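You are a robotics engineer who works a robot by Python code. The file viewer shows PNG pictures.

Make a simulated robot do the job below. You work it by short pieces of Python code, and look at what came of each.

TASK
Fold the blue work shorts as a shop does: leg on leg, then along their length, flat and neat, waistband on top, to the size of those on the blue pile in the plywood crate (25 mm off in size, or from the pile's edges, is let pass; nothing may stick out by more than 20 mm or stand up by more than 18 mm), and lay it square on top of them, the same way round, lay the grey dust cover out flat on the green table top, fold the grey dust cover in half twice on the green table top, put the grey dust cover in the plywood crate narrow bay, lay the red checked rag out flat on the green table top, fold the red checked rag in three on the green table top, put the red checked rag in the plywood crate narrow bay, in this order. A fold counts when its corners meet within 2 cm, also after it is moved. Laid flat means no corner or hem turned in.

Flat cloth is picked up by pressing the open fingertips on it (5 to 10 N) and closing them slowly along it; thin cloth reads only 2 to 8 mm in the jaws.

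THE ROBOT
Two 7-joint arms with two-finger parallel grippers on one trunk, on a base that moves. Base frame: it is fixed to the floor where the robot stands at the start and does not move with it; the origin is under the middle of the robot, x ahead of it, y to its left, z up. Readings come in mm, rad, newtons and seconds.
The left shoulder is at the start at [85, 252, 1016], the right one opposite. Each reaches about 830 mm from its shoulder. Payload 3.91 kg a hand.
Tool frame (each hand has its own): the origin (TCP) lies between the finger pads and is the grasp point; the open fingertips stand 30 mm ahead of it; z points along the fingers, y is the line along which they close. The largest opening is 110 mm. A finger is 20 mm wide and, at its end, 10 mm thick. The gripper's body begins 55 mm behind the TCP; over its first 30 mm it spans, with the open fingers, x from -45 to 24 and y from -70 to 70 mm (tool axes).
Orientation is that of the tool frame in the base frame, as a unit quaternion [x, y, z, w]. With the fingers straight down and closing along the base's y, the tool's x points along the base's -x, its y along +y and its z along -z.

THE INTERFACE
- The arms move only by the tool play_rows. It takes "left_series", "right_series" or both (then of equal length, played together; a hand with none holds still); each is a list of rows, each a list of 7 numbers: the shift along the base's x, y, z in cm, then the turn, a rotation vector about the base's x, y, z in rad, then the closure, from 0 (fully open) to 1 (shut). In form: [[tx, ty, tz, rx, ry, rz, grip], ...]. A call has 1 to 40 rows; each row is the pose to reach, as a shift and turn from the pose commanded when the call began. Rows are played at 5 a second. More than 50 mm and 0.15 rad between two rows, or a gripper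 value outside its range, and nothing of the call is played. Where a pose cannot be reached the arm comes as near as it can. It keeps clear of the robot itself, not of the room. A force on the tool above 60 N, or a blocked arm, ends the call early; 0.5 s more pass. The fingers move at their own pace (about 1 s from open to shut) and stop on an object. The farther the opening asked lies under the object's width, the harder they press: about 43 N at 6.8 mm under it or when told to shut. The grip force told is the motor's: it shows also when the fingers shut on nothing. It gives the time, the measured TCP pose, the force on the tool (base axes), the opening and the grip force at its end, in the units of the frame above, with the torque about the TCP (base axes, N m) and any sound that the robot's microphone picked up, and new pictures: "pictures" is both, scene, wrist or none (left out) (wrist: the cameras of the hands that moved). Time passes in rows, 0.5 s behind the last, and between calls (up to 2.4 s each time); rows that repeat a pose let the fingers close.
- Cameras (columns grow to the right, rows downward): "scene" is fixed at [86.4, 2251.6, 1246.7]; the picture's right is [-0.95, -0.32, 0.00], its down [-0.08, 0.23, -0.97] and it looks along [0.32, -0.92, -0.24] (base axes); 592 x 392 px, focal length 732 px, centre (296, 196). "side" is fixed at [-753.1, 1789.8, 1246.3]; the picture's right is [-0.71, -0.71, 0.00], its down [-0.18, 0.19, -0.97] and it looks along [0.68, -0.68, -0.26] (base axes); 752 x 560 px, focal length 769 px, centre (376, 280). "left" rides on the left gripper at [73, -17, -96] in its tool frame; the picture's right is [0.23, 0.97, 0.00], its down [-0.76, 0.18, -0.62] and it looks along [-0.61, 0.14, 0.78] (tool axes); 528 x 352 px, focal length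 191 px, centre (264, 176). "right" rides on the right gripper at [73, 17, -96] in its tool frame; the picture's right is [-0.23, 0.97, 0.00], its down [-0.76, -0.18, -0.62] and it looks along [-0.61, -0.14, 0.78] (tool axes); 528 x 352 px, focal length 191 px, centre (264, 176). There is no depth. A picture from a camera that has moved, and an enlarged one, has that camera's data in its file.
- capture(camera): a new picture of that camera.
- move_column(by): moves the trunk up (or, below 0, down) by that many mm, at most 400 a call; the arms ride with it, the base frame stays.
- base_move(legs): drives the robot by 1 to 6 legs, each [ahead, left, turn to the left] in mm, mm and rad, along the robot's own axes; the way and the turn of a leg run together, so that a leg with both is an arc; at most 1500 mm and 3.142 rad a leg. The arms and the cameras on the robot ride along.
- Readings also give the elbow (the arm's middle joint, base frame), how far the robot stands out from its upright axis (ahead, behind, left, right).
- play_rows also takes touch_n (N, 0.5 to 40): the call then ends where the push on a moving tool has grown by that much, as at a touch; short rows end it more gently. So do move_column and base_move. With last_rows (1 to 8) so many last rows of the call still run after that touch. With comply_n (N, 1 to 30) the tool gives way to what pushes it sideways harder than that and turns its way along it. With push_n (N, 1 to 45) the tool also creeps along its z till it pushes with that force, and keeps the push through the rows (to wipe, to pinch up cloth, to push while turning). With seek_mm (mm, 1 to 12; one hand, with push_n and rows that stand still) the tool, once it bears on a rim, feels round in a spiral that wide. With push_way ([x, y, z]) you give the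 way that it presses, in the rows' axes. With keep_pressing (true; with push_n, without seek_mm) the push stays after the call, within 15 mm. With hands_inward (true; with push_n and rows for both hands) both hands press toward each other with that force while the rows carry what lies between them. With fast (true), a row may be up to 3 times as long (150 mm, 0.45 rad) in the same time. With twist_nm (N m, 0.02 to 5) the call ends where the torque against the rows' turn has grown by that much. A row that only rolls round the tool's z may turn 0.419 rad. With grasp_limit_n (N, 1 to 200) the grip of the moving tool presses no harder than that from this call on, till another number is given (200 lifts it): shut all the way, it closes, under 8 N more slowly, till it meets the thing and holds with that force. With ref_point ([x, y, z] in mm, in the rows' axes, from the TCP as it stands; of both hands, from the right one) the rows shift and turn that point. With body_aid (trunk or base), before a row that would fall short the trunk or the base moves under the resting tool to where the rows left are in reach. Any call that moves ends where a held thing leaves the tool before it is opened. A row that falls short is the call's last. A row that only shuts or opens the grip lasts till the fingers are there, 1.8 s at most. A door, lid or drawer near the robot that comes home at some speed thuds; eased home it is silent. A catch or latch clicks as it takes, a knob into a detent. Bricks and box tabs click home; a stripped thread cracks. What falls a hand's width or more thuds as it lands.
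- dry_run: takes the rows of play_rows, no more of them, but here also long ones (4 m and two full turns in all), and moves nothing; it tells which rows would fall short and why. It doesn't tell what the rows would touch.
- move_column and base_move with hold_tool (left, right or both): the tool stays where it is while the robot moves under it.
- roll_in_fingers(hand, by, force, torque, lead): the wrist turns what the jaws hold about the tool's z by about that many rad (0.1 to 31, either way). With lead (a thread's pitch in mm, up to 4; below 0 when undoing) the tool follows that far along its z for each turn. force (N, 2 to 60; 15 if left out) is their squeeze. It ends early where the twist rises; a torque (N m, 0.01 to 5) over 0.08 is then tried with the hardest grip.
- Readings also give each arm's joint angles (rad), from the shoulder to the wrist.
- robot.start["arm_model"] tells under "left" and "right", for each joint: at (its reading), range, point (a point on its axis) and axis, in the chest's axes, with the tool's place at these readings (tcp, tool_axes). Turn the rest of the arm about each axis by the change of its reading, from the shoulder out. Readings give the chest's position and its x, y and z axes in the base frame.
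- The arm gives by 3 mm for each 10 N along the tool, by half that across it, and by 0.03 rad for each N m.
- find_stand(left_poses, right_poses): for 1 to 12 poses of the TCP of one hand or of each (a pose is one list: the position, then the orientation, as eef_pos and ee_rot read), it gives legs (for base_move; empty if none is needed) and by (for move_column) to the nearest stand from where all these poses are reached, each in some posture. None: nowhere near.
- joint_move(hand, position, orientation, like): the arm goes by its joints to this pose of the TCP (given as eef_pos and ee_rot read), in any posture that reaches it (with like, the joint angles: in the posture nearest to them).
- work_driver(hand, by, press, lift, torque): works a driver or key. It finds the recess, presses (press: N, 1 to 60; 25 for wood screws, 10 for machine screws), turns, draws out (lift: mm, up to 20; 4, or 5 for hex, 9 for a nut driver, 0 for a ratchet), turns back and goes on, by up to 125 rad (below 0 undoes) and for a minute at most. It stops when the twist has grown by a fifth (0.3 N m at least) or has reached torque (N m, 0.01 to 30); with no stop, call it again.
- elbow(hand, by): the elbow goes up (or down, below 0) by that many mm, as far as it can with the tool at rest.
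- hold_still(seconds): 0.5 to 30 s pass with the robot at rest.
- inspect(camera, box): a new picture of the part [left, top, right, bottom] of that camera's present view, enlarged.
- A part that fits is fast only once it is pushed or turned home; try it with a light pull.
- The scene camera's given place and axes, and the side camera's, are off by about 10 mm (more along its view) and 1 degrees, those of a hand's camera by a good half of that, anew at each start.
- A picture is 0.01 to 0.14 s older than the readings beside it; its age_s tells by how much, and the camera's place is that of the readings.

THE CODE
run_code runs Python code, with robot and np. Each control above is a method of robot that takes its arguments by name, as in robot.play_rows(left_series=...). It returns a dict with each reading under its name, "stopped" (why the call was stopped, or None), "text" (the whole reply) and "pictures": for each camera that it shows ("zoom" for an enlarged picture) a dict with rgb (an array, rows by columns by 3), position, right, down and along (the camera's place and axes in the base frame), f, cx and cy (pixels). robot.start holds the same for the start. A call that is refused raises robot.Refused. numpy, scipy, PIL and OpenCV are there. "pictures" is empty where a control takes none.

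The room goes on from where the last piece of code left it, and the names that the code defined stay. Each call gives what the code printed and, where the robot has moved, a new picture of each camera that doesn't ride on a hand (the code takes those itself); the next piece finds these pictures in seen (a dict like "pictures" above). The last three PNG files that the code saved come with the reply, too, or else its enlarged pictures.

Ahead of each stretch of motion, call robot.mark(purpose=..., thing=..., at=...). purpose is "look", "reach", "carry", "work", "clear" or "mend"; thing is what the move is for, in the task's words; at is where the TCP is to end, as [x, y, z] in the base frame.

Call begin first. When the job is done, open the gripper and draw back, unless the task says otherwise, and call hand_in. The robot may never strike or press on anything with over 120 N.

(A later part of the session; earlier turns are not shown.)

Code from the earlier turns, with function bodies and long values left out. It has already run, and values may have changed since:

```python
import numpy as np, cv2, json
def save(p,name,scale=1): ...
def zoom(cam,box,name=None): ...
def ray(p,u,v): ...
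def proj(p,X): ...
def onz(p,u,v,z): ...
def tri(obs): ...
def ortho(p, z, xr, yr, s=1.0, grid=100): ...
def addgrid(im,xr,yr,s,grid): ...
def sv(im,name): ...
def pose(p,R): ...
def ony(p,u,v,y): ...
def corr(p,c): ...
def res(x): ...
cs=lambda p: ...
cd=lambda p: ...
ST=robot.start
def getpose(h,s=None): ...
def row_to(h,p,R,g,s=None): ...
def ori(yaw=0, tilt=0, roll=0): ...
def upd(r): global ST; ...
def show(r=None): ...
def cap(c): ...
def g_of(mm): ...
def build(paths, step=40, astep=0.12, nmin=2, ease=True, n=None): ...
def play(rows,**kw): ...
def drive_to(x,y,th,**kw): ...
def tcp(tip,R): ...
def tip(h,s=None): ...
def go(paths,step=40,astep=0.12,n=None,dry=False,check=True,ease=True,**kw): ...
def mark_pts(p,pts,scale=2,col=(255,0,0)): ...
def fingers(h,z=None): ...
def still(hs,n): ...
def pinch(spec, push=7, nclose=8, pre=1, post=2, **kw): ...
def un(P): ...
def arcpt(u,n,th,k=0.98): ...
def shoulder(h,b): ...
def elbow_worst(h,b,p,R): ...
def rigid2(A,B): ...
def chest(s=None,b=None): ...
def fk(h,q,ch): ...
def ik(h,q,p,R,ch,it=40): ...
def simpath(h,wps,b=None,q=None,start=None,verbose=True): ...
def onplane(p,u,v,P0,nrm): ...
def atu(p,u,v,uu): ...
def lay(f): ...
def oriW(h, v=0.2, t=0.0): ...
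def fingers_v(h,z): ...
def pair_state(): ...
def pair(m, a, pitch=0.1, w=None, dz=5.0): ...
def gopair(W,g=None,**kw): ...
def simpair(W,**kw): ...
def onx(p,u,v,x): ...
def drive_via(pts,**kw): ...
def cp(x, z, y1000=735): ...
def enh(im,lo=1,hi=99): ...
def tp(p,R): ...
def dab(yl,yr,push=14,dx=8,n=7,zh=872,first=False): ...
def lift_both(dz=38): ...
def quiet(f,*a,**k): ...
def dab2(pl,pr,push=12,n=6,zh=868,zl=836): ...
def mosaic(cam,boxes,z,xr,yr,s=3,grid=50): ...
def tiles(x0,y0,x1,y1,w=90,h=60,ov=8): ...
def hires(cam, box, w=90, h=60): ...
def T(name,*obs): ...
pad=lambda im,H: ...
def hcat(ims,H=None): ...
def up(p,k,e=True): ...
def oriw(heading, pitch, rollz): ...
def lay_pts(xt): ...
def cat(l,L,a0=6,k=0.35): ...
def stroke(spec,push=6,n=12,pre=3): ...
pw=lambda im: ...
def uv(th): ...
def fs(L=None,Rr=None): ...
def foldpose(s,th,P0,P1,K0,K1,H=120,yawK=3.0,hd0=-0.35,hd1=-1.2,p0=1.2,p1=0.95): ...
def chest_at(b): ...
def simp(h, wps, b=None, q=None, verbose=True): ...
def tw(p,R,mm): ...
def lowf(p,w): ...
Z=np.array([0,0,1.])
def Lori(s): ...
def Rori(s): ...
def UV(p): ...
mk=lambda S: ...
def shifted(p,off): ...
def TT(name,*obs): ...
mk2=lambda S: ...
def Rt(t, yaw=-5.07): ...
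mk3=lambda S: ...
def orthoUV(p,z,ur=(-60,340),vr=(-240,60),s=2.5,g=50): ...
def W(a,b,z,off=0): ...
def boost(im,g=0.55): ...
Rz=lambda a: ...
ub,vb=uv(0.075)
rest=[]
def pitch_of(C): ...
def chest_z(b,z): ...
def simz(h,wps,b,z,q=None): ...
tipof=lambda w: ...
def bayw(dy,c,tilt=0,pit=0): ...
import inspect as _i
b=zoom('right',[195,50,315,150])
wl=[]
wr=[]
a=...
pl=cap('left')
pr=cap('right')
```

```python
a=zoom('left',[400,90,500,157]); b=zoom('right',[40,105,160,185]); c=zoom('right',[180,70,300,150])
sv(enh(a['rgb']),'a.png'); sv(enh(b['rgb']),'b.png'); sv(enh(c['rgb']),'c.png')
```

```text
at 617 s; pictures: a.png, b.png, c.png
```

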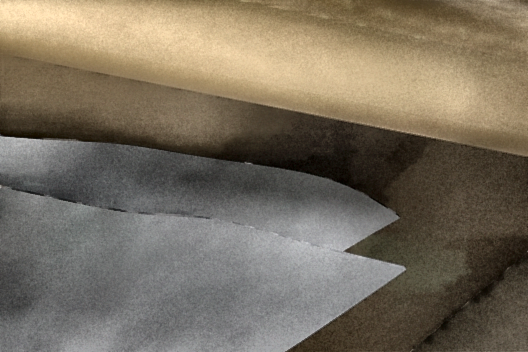

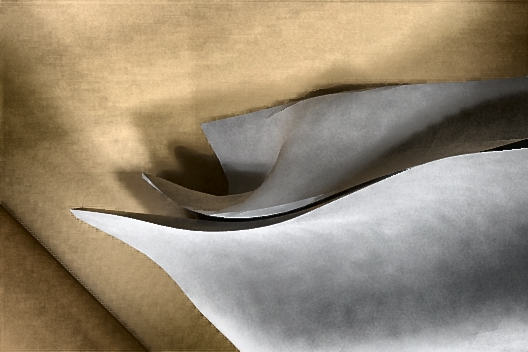

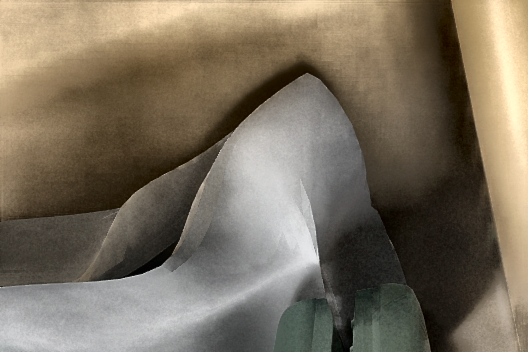

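```python
for z in (788,795,802):
    print(z,'near',[onz(a,*p,z).round(0)[:2] for p in [(405,268),(400,217)]],'far',[onz(b,*p,z).round(0)[:2] for p in [(72,210),(143,175),(202,125)]])
print(b['position'],a['position'])
sv(zoom('scene',[150,140,300,215])['rgb'],'a.png')
sv(zoom('side',[255,205,345,265])['rgb'],'b.png')
```

```text
788 near [array([798., 502.]), array([790., 494.])] far [array([1062.,  484.]), array([1063.,  464.]), array([1067.,  445.])]
795 near [array([795., 492.]), array([787., 485.])] far [array([1063.,  474.]), array([1063.,  455.]), array([1067.,  437.])]
802 near [array([791., 483.]), array([784., 475.])] far [array([1063.,  464.]), array([1064.,  446.]), array([1067.,  429.])]
[1066.4  291.4  921.9] [733.  319.2 921.3]
at 617 s; pictures: a.png, b.png
```

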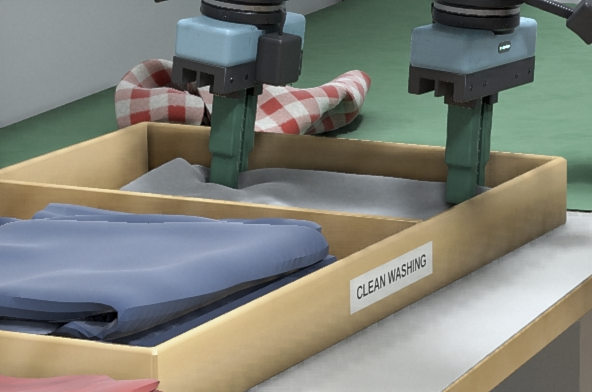

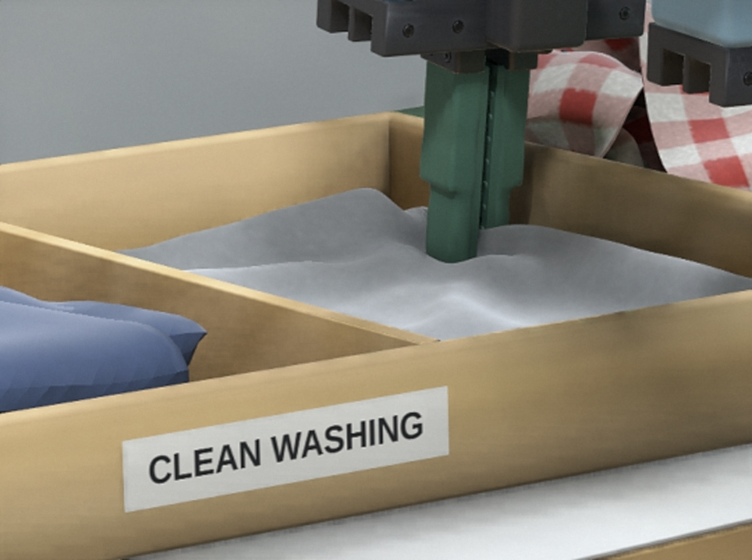

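```python
tl,tr=tip('left').copy(),tip('right').copy()
RL_,RR_=getpose('left')[1],getpose('right')[1]
robot.mark(purpose='clear',thing='grey dust cover',at=[835,400,930])
wl=[tw(tl+5*vb+1*Z,RL_,14),tw(tl+5*vb+2*Z,RL_,14),tw(tl+5*vb+35*Z,RL_,14),tw(np.array([835,400,900.]),RL_,14)]
wr=[tw(tr+5*vb+2*Z,RR_,14),tw(tr+5*vb+4*Z,RR_,14),tw(tr+5*vb+40*Z,RR_,14),tw(np.array([1015,380,900.]),RR_,14)]
rows=build({'left':wl[:2],'right':wr[:2]},n=3)
play(rows); show()
r=go({'left':wl[2:],'right':wr[2:]},step=25)
pl=cap('left'); pr=cap('right')
sv(up(pl,2),'a.png'); sv(up(pr,2),'b.png')
sv(zoom('side',[240,190,390,300])['rgb'],'c.png')
```

```text
stopped: None | base [379.5, 440.5, 0.106] chest [416.4, 444.0, 1189.3] out [690.0, 280.0, 320.0, 440.0]
left [812.9, 335.3, 829.1] z [ 0.06  0.02 -1.  ] y [0.12 0.99 0.03] F [-0.4, -0.7, 0.3] open 13.7 gf 0.1 elb [717.0, 622.1, 1078.9] q [ 1.64 -0.24 -1.72  1.21  1.24 -1.41  1.27]
right [1009.1, 324.2, 823.7] z [ 0.11  0.02 -0.99] y [-0.12 -0.99 -0.03] F [-0.2, -0.3, 0.0] open 14.0 gf 0.1 elb [770.1, 113.1, 1083.0] q [ 1.63  0.44 -1.54  1.18 -1.88  1.28  1.  ]
stopped: None | base [379.5, 440.5, 0.106] chest [416.7, 444.4, 1188.6] out [700.0, 280.0, 310.0, 410.0]
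left [833.7, 400.6, 929.6] z [ 0.06  0.02 -1.  ] y [0.12 0.99 0.02] F [-0.5, -0.4, 0.1] open 13.7 gf 0.1 elb [738.0, 694.1, 1131.8] q [ 1.81 -0.02 -1.59  1.48  1.36 -1.55  1.27]
right [1011.5, 379.6, 930.1] z [ 0.11  0.01 -0.99] y [-0.12 -0.99 -0.03] F [0.2, -0.2, -0.2] open 14.0 gf 0.2 elb [789.0, 142.9, 1131.2] q [ 1.79  0.35 -1.48  1.21 -1.81  1.47  1.08]
at 620 s; pictures: scene, side, a.png, b.png, c.png
```

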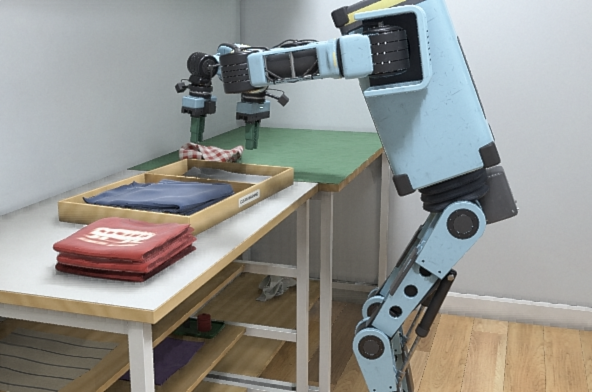

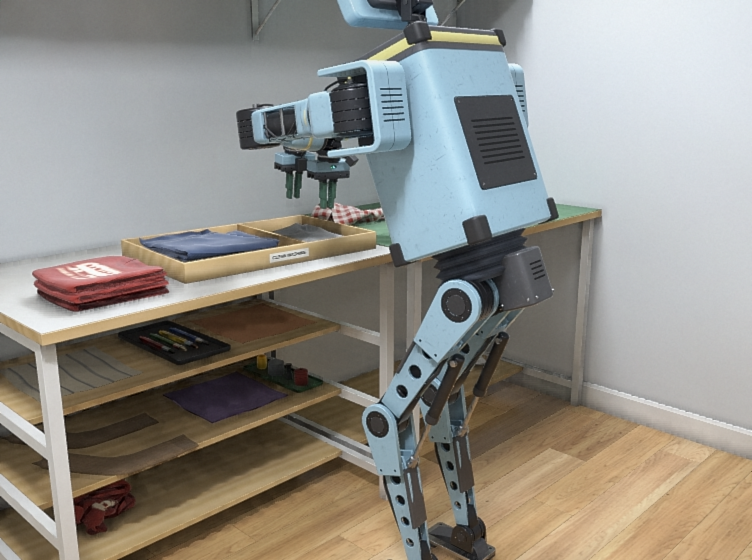

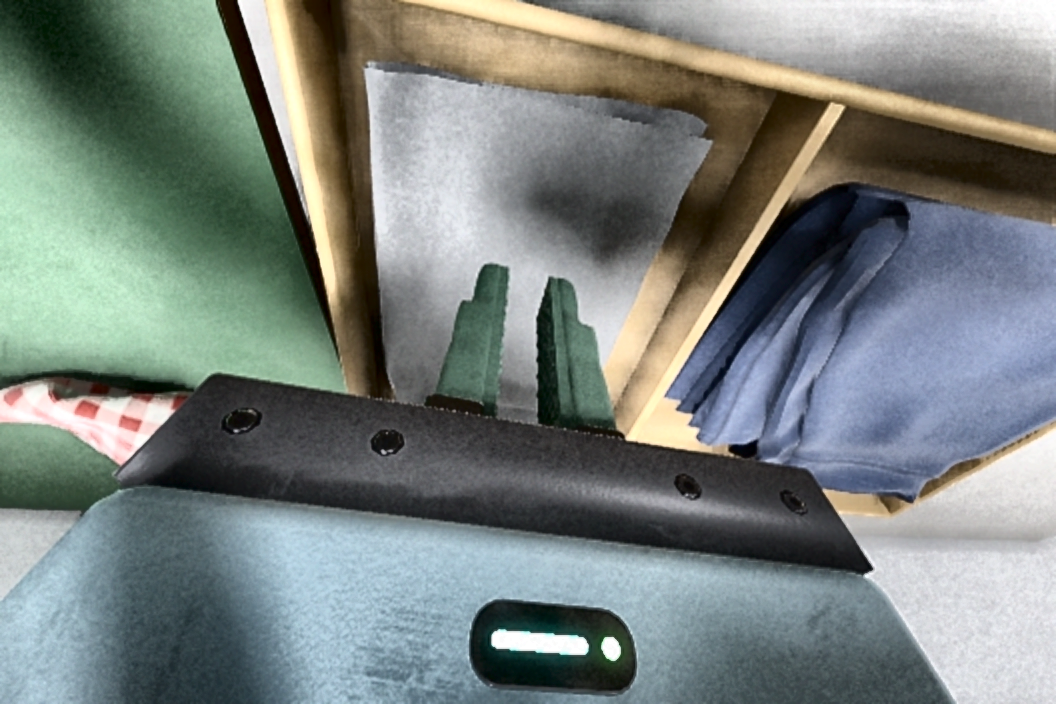

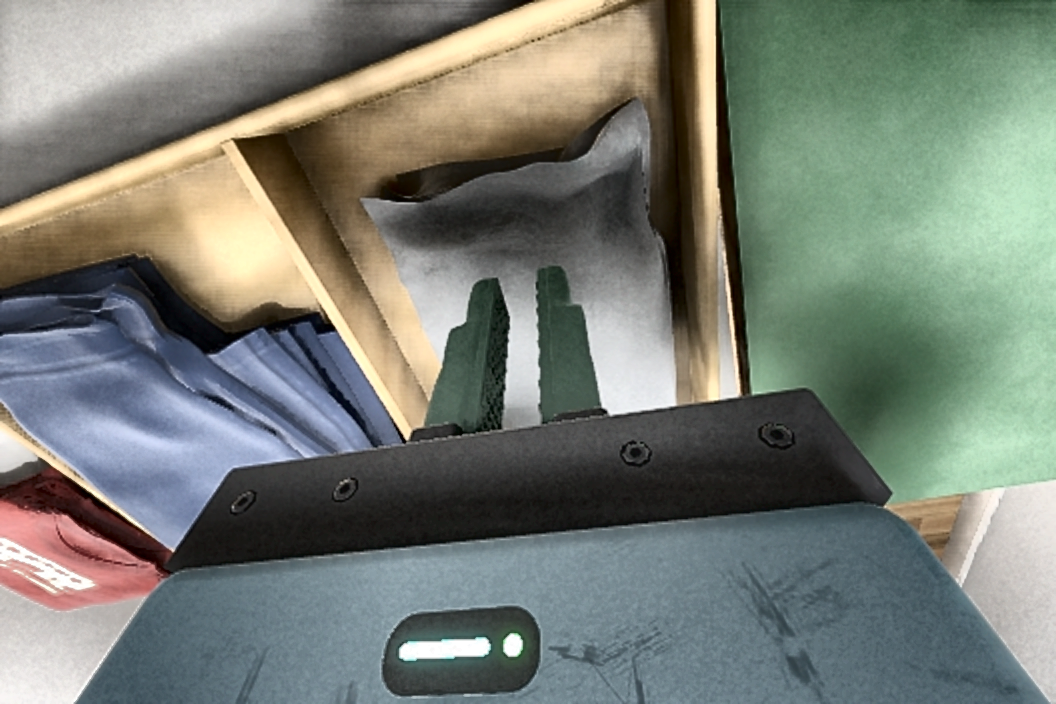

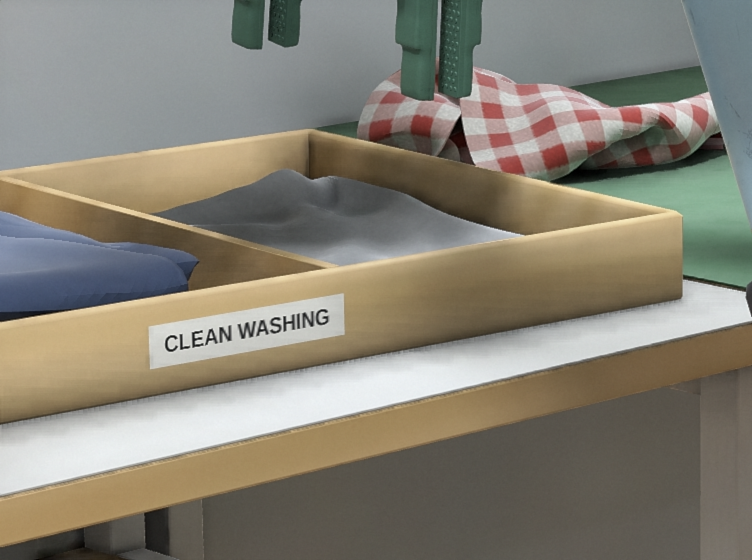

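```python
a2=zoom('left',[310,35,390,88]); b2=zoom('right',[170,65,260,125]); c2=zoom('right',[255,35,365,135])
sv(up(a2,2),'a.png'); sv(up(b2,2),'b.png'); sv(up(c2,2),'c.png')
```

```text
at 620 s; pictures: a.png, b.png, c.png
```

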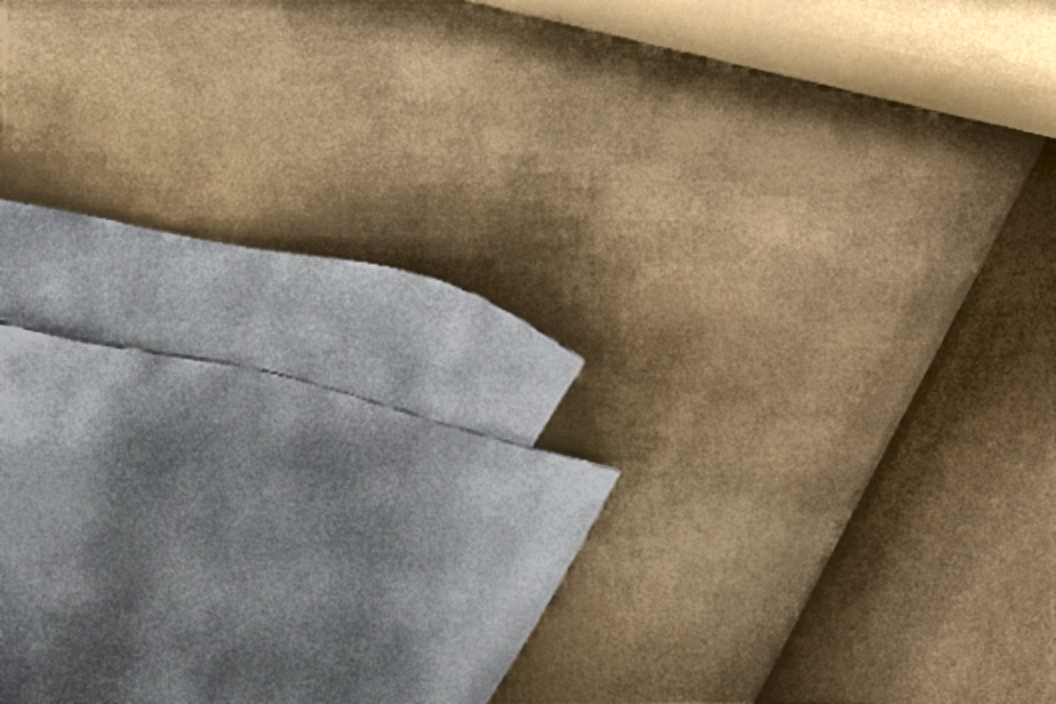

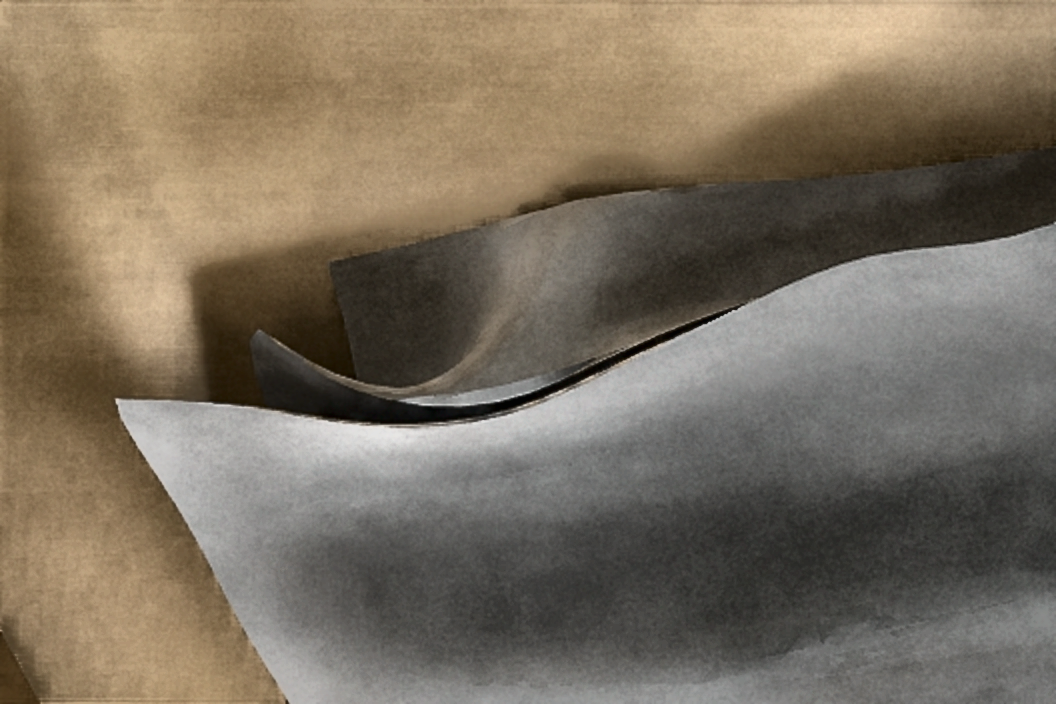

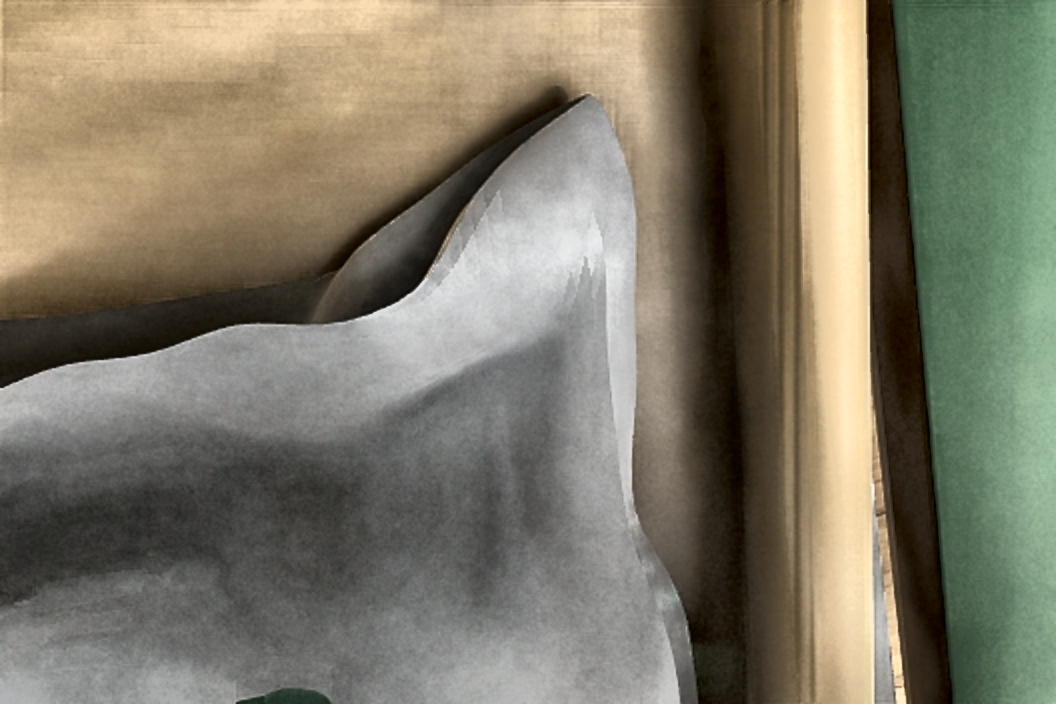

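```python
T('far top',(b,1,72,210),(b2,2,117,399))
T('far mid',(b,1,143,175),(b2,2,259,330))
T('far low',(b,1,202,125),(b2,2,331,263))
T('near 1',(a,1,405,268),(a2,2,620,469))
T('near 2',(a,1,400,217),(a2,2,584,361))
T('centre tip',(c,1,308,73),(c2,2,590,95))
sv(ortho(pl,790,(740,1120),(270,540),2.5,grid=50),'a.png')
sv(ortho(pr,790,(740,1120),(270,540),2.5,grid=50),'b.png')
```

```text
far top (array([1064.3,  476.9,  793. ]), [1.8, 1.8])
far mid (array([1065.1,  459.9,  791.4]), [1.8, 1.8])
far low (array([1068.3,  453.8,  780.7]), [1.5, 1.5])
near 1 (array([797.3, 500.1, 789.4]), [0.0, 0.0])
near 2 (array([790.4, 494.9, 787.1]), [0.1, 0.1])
centre tip (array([1058.2,  311. ,  801. ]), [2.0, 2.0])
at 620 s; pictures: a.png, b.png
```

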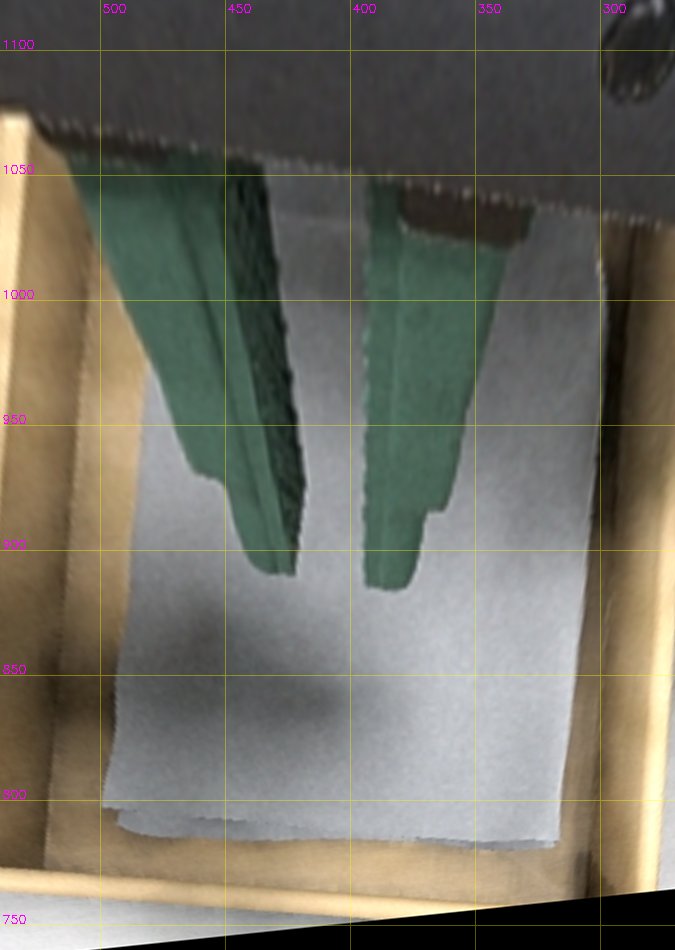

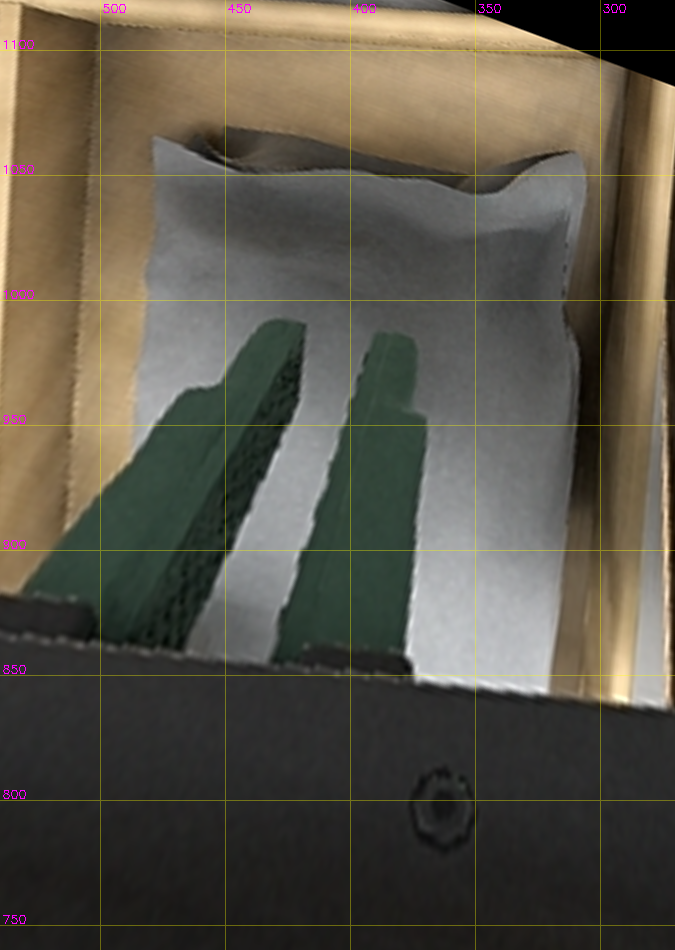

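```python
for p in [(1020,365,800),(830,367,795)]:
    print(p,proj(pr,np.array(p,float)),proj(pl,np.array(p,float)))
sv(zoom('side',[265,210,345,270])['rgb'],'a.png')
sv(zoom('scene',[170,150,280,200])['rgb'],'b.png')
```

```text
(1020, 365, 800) [279.437 106.02 ] [232.628 202.103]
(830, 367, 795) [312.022 216.337] [233.848  90.302]
at 620 s; pictures: a.png, b.png
```

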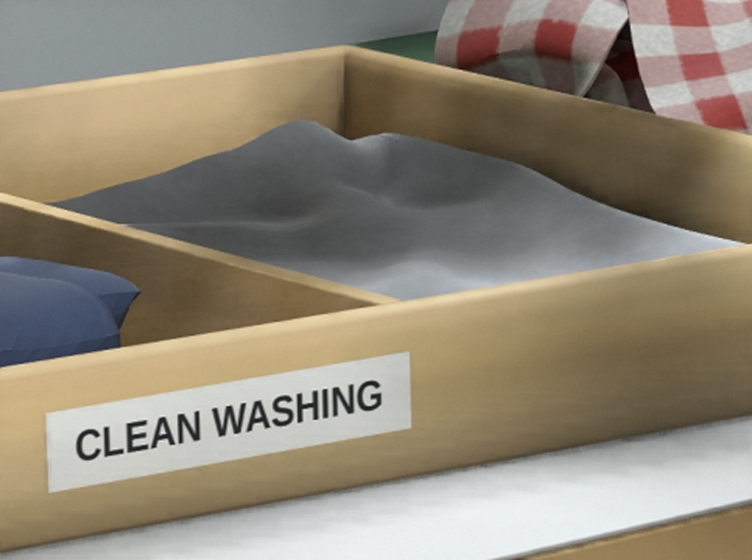

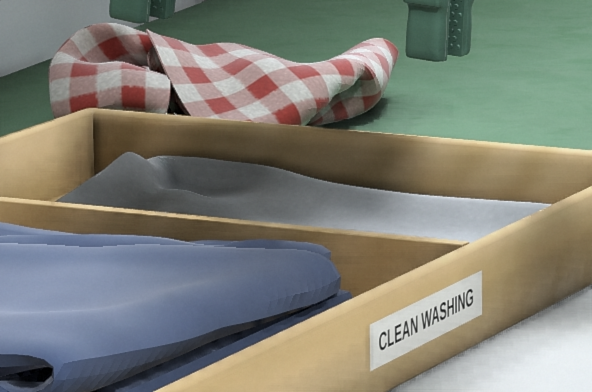

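```python
robot.mark(purpose='mend',thing='grey dust cover',at=[1025,385,822])
r=go({'left':[tp(np.array([828,378,830.]),RL_),tp(np.array([828,376,802.]),RL_)],'right':[tp(np.array([1026,396,830.]),RR_),tp(np.array([1026,398,797.]),RR_)]},step=22)
r=stroke({'left':-9*vb,'right':-17*vb},push=5.5,n=6,pre=4)
print(tip('left'),tip('right'))
tl,tr=tip('left').copy(),tip('right').copy()
robot.mark(purpose='clear',thing='grey dust cover',at=[830,400,900])
r=go({'left':[tp(tl+25*Z,RL_),tp(np.array([832,400,870.]),RL_)],'right':[tp(tr+25*Z,RR_),tp(np.array([1020,395,870.]),RR_)]},step=25)
pl=cap('left'); pr=cap('right')
sv(up(pl,2),'a.png'); sv(up(pr,2),'b.png')
sv(zoom('side',[265,210,345,270])['rgb'],'c.png')
```

```text
stopped: None | base [379.6, 440.5, 0.106] chest [416.7, 444.4, 1189.0] out [710.0, 280.0, 310.0, 360.0]
left [825.8, 375.0, 832.0] z [ 0.06  0.01 -1.  ] y [0.13 0.99 0.02] F [-0.3, -0.3, 0.3] open 0.0 gf 33.7 elb [725.0, 663.1, 1080.9] q [ 1.66 -0.12 -1.71  1.32  1.24 -1.4   1.25]
right [1022.4, 396.4, 825.5] z [ 0.11  0.02 -0.99] y [-0.12 -0.99 -0.03] F [0.3, -0.1, 0.1] open 0.0 gf 33.0 elb [780.9, 188.1, 1081.1] q [ 1.65  0.22 -1.53  0.94 -1.88  1.29  0.99]
stopped: None | base [379.5, 440.5, 0.106] chest [415.6, 444.4, 1188.9] out [710.0, 280.0, 320.0, 380.0]
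left [825.2, 366.2, 822.0] z [ 0.06  0.01 -1.  ] y [0.12 0.99 0.02] F [-0.2, 1.3, 5.8] open 0.0 gf 33.3 elb [720.9, 651.9, 1075.1] q [ 1.63 -0.15 -1.71  1.27  1.23 -1.39  1.24]
right [1021.0, 381.9, 817.2] z [ 0.11  0.02 -0.99] y [-0.12 -0.99 -0.03] F [0.4, 1.7, 5.9] open 0.0 gf 33.1 elb [779.2, 175.3, 1077.0] q [ 1.63  0.25 -1.53  0.96 -1.88  1.27  0.98]
[827.077 366.444 792.06 ] [1024.33   382.423  787.39 ]
stopped: None | base [379.5, 440.5, 0.106] chest [416.6, 444.3, 1188.7] out [710.0, 280.0, 310.0, 390.0]
left [830.0, 399.4, 898.1] z [ 0.07  0.02 -1.  ] y [0.12 0.99 0.03] F [0.3, -0.3, 0.2] open 0.0 gf 33.3 elb [735.1, 691.9, 1115.1] q [ 1.76 -0.03 -1.63  1.46  1.31 -1.51  1.28]
right [1016.4, 392.9, 897.3] z [ 0.11  0.02 -0.99] y [-0.12 -0.99 -0.03] F [-0.1, -0.1, 0.4] open 0.0 gf 32.9 elb [788.1, 163.2, 1115.1] q [ 1.74  0.29 -1.49  1.11 -1.84  1.42  1.05]
at 625 s; pictures: scene, side, a.png, b.png, c.png
```

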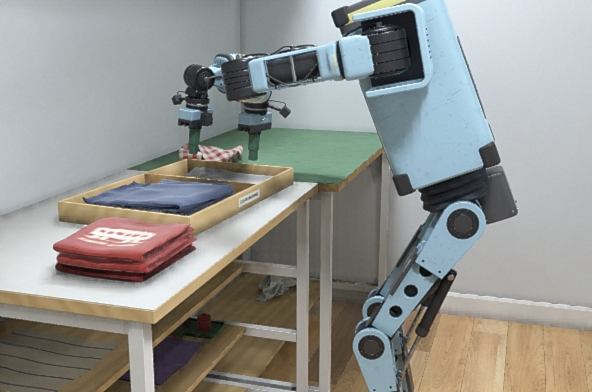

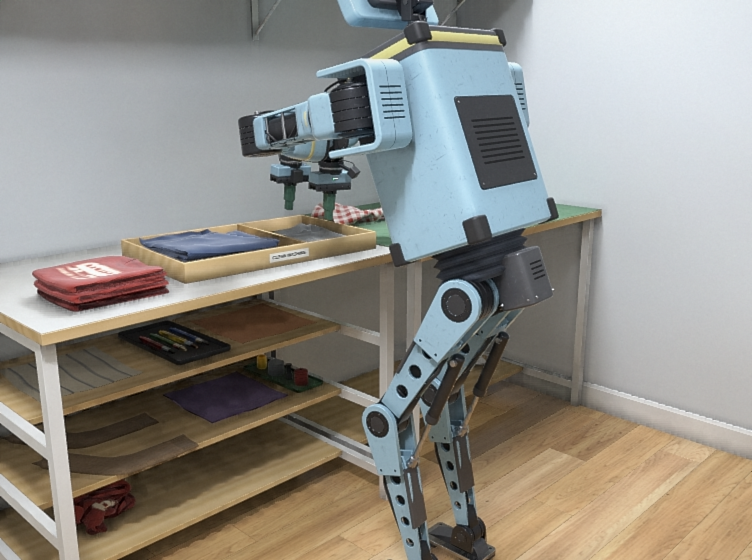

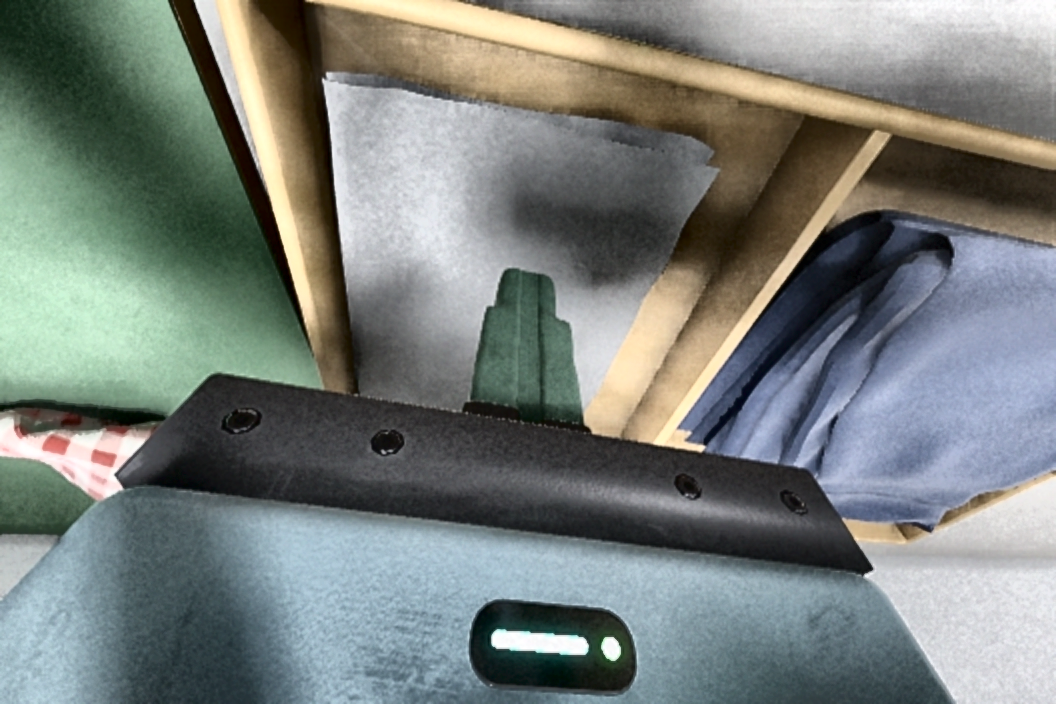

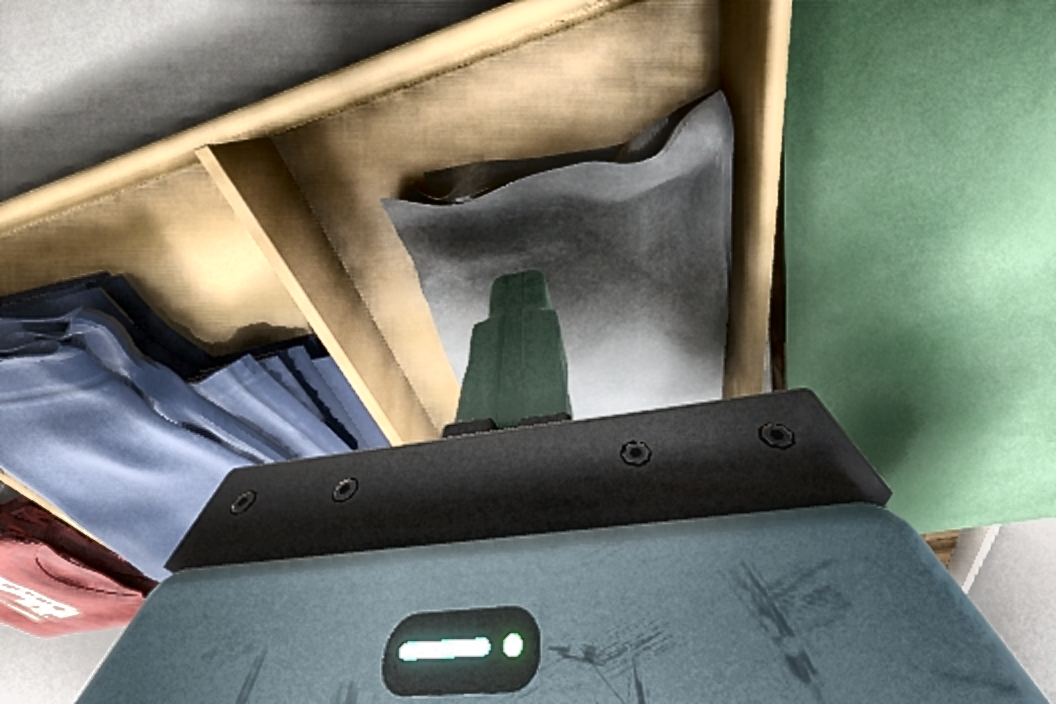

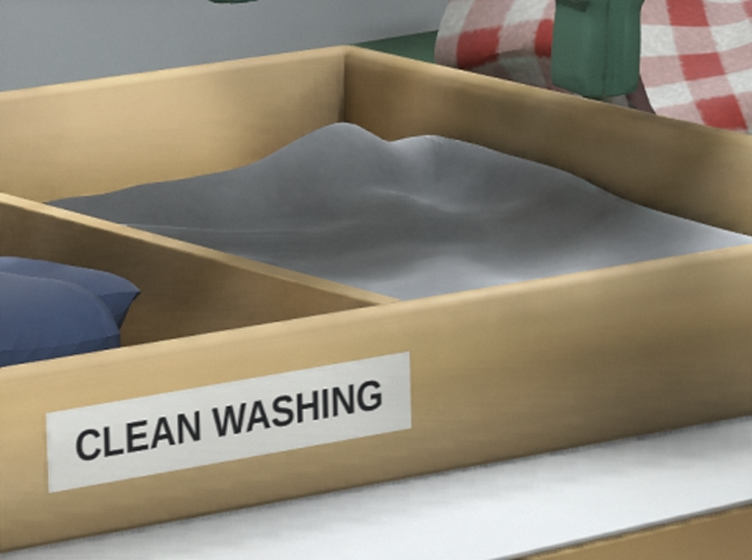

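```python
a3=zoom('left',[310,45,390,98]); b3=zoom('right',[180,65,270,125])
sv(up(a3,2),'a.png'); sv(up(b3,2),'b.png')
sv(hcat([ortho(pl,790,(740,1120),(270,540),2,grid=50),ortho(pr,790,(740,1120),(270,540),2,grid=50)]),'c.png')
```

```text
at 625 s; pictures: a.png, b.png, c.png
```

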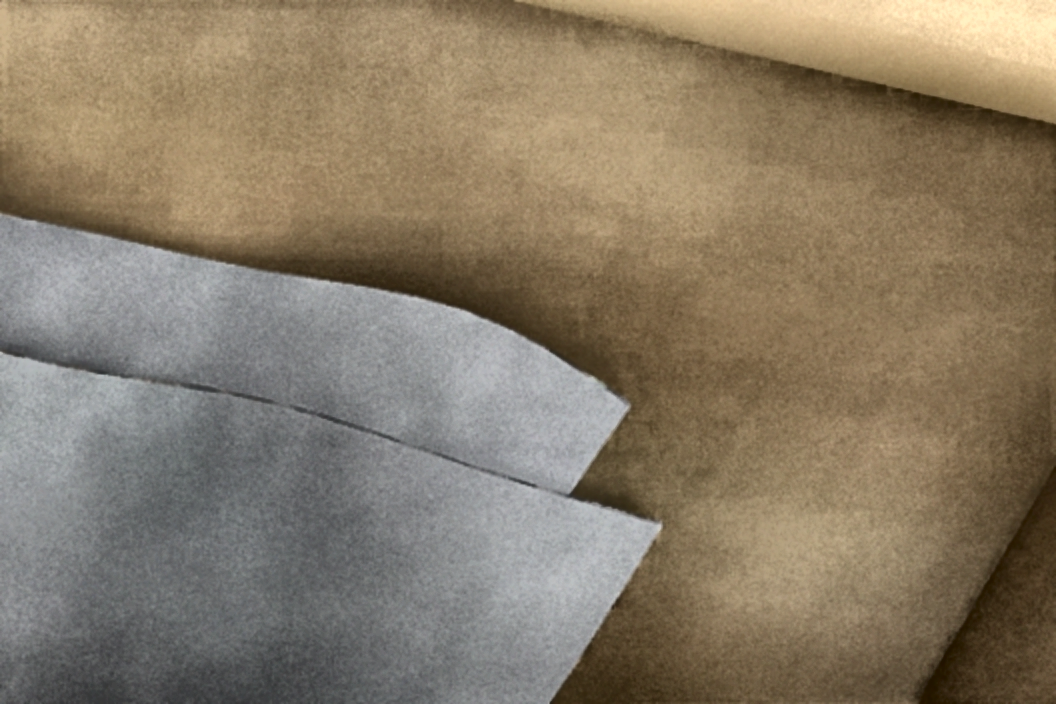

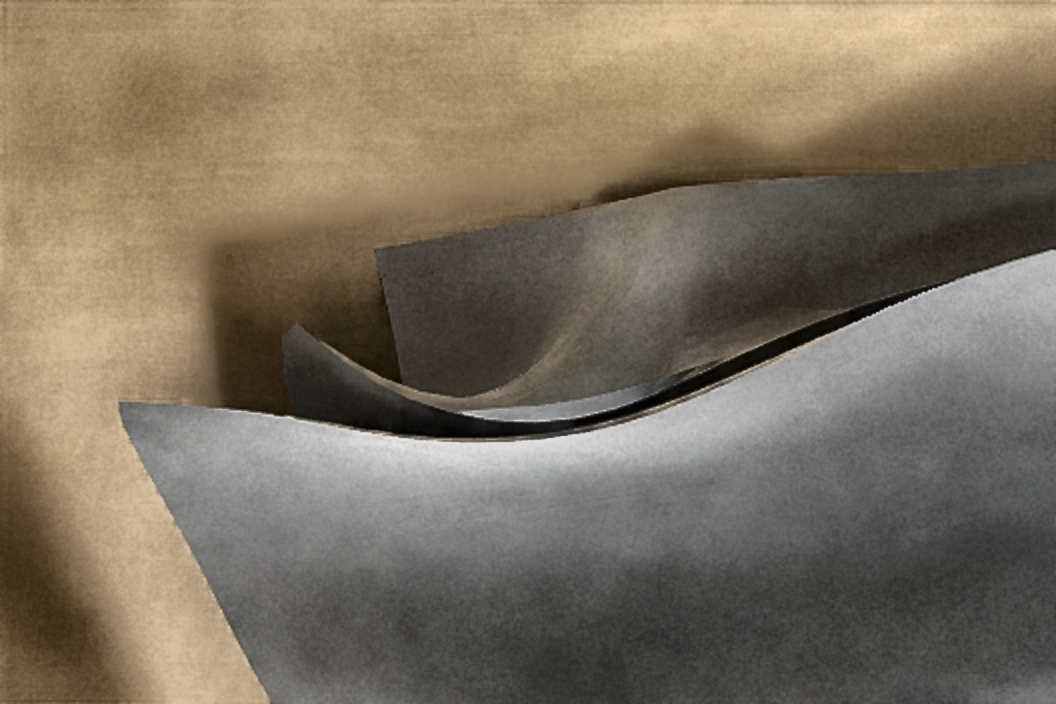

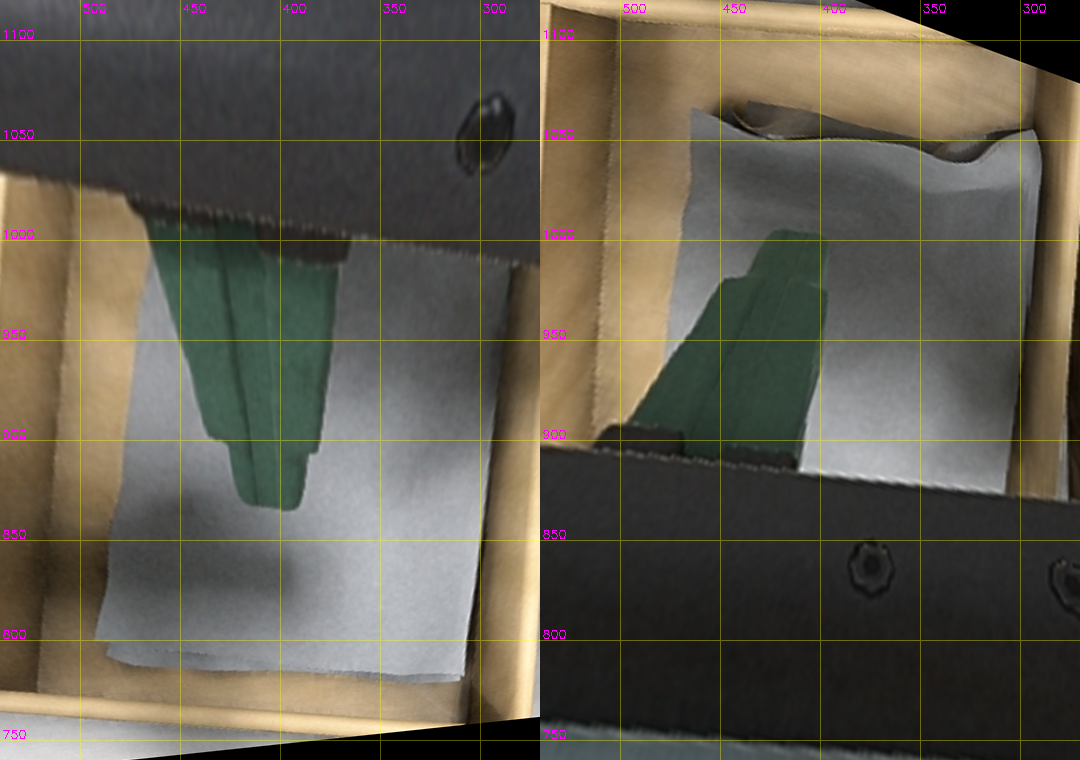

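```python
b0=ST['robot x, y, heading']
print('ub',ub,'vb',vb)
# wall rim lines from the present hand pictures
for nm,p,z,pts in [('L rim in',pl,830,[(250,20),(280,170),(322,370)]),('L rim out',pl,830,[(217,10),(262,180),(315,370)]),('L foot',pl,788,[(308,20),(322,120),(357,385)]),('L div top',pl,830,[(875,132),(660,440)]),('L div foot',pl,788,[(803,117),(630,432)]),
                   ('R rim in',pr,823,[(770,10),(766,200),(760,385)]),('R rim out',pr,823,[(792,10),(780,200),(772,385)]),('R foot',pr,781,[(722,10),(722,80)]),('R div top',pr,823,[(213,148),(405,440)]),('R div foot',pr,781,[(272,140),(432,432)])]:
    print(nm,[onz(p,u_/2,v_/2,z).round(0)[:2] for u_,v_ in pts])
for yl,z in [(335,795),(335,1010),(272,1010),(272,960),(400,880),(500,795)]:
    rl=simz('left',[(np.array([818,yl,z+4.]),RL_)],b0,1189); rr=simz('right',[(np.array([1014,yl-12,z-3.]),RR_)],b0,1189)
    print(yl,z,np.round(rl[:3],2),np.round(rr[:3],2),rl[4].round(2),rr[4].round(2))
sv(zoom('scene',[180,155,260,195])['rgb'],'a.png')
c3=zoom('right',[300,35,400,200]); sv(up(c3,2),'b.png')
```

```text
ub [ 0.997 -0.075  0.   ] vb [0.075 0.997 0.   ]
L rim in [array([763., 306.]), array([808., 301.]), array([919., 289.])]
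L rim out [array([761., 297.]), array([812., 293.]), array([920., 285.])]
L foot [array([764., 307.]), array([799., 303.]), array([979., 284.])]
L div top [array([772., 524.]), array([971., 511.])]
L div foot [array([775., 522.]), array([1020.,  512.])]
R rim in [array([1076.,  288.]), array([1012.,  291.]), array([910., 296.])]
R rim out [array([1074.,  281.]), array([1010.,  285.]), array([908., 290.])]
R foot [array([1083.,  288.]), array([1058.,  290.])]
R div top [array([1110.,  507.]), array([930., 516.])]
R div foot [array([1110.,  507.]), array([897., 525.])]
335 795 [0.16 2.   0.13] [0.57 4.   0.19] [ 1.64 -0.24 -1.71  1.18  1.24 -1.4   1.24] [ 1.63  0.42 -1.52  1.12 -1.88  1.28  0.96]
335 1010 [0.18 2.   0.01] [0.37 6.   0.  ] [ 1.98 -0.22 -1.43  1.31  1.49 -1.71  1.29] [ 1.94  0.48 -1.4   1.28 -1.71  1.64  1.01]
272 1010 [-0.04  2.    0.01] [0.37 6.   0.17] [ 1.99 -0.44 -1.43  1.01  1.47 -1.69  1.21] [ 1.93  0.62 -1.39  1.34 -1.7   1.64  0.93]
272 960 [-0.03  2.    0.02] [0.46 6.   0.  ] [ 1.9  -0.43 -1.5   1.03  1.42 -1.63  1.22] [ 1.86  0.63 -1.42  1.35 -1.74  1.55  0.93]
400 880 [0.39 2.   0.  ] [0.58 6.   0.08] [ 1.78 -0.01 -1.61  1.51  1.33 -1.53  1.31] [ 1.76  0.31 -1.49  1.13 -1.83  1.43  1.05]
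500 795 [0.62 6.   0.01] [0.02 4.   0.02] [ 1.67  0.25 -1.72  1.66  1.2  -1.38  1.24] [ 1.65 -0.1  -1.52  0.57 -1.88  1.27  0.94]
at 625 s; pictures: a.png, b.png
```

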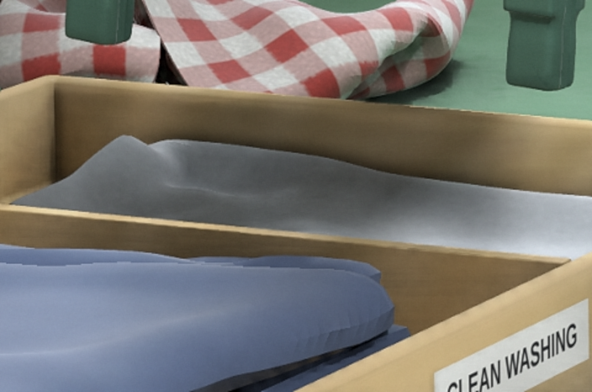

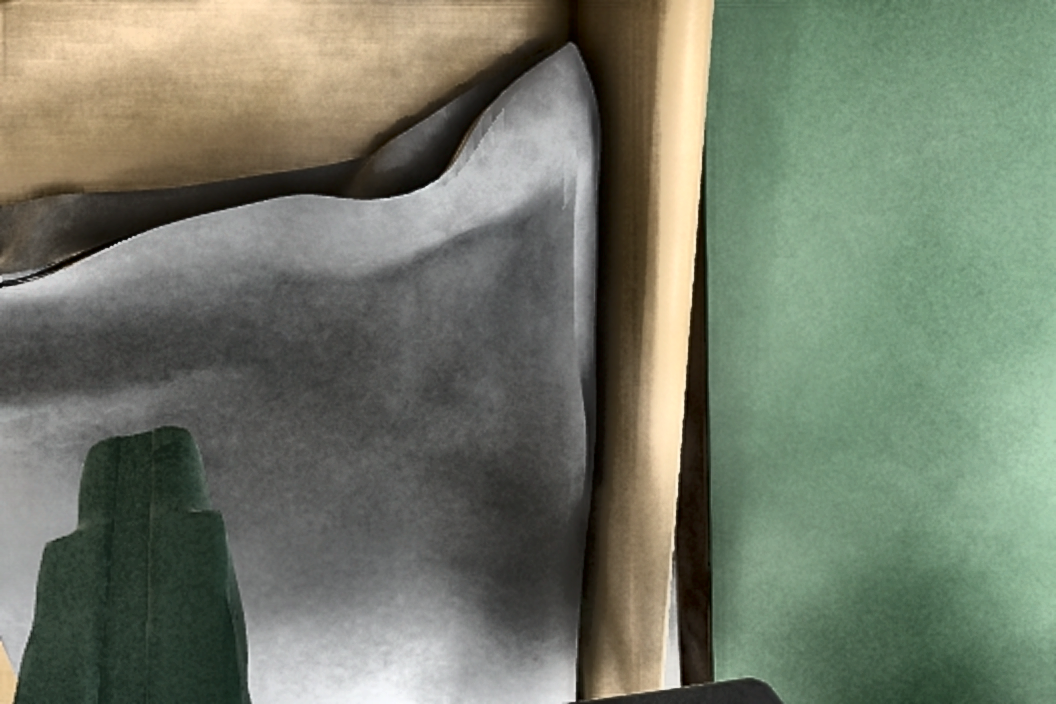

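```python
robot.mark(purpose='mend',thing='grey dust cover',at=[828,465,822])
r=go({'left':[tp(np.array([828,438,825.]),RL_),tp(np.array([828,440,798.]),RL_)],'right':[tp(np.array([1022,417,822.]),RR_),tp(np.array([1022,418,794.]),RR_)]},step=25)
r=stroke({'left':26*vb,'right':33*vb},push=4,n=7,pre=3)
tl,tr=tip('left').copy(),tip('right').copy(); print(tl,tr)
r=go({'left':[tp(tl+20*Z,RL_),tw(np.array([822,390,842.]),RL_,24),tw(np.array([820,338,835.]),RL_,31)],'right':[tp(tr+22*Z,RR_),tw(np.array([1016,380,842.]),RR_,20),tw(np.array([1012,330,835.]),RR_,24)]},step=28)
pl=cap('left'); pr=cap('right')
sv(up(pl,2),'a.png'); sv(up(pr,2),'b.png')
sv(zoom('side',[265,200,365,275])['rgb'],'c.png')
```

```text
stopped: None | base [379.5, 440.5, 0.106] chest [416.3, 444.2, 1189.0] out [710.0, 280.0, 320.0, 350.0]
left [825.5, 439.4, 827.7] z [ 0.07  0.02 -1.  ] y [0.12 0.99 0.03] F [-0.1, -0.5, 0.4] open 0.0 gf 32.8 elb [725.0, 725.1, 1079.0] q [ 1.66  0.07 -1.71  1.5   1.21 -1.4   1.26]
right [1018.5, 417.1, 823.8] z [ 0.12  0.02 -0.99] y [-0.12 -0.99 -0.03] F [0.1, -0.2, 0.1] open 0.0 gf 33.0 elb [780.0, 203.9, 1080.1] q [ 1.64  0.17 -1.53  0.91 -1.89  1.28  1.  ]
stopped: None | base [379.5, 440.5, 0.106] chest [415.9, 444.5, 1189.1] out [720.0, 280.0, 330.0, 310.0]
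left [827.8, 464.7, 822.9] z [ 0.07  0.02 -1.  ] y [0.12 0.99 0.03] F [0.0, -1.6, 3.0] open 0.0 gf 32.8 elb [721.0, 747.9, 1076.9] q [ 1.65  0.14 -1.71  1.55  1.2  -1.39  1.24]
right [1021.0, 449.7, 817.4] z [ 0.11  0.01 -0.99] y [-0.12 -0.99 -0.03] F [0.1, -1.4, 4.0] open 0.0 gf 33.0 elb [776.1, 247.2, 1078.1] q [ 1.64  0.04 -1.53  0.74 -1.89  1.27  0.96]
[829.877 465.232 792.977] [1024.442  450.096  787.601]
stopped: None | base [379.5, 440.4, 0.106] chest [416.8, 443.9, 1188.6] out [690.0, 280.0, 320.0, 440.0]
left [818.2, 338.4, 863.6] z [ 0.06  0.   -1.  ] y [0.12 0.99 0.01] F [-0.2, -0.2, 0.1] open 32.0 gf 0.1 elb [723.0, 632.1, 1090.1] q [ 1.68 -0.21 -1.65  1.26  1.25 -1.47  1.27]
right [1008.8, 329.0, 863.7] z [ 0.11  0.02 -0.99] y [-0.12 -0.99 -0.03] F [-0.1, -0.1, 0.2] open 24.5 gf 0.0 elb [773.8, 107.8, 1098.2] q [ 1.68  0.46 -1.5   1.24 -1.87  1.36  1.03]
at 631 s; pictures: scene, side, a.png, b.png, c.png
```

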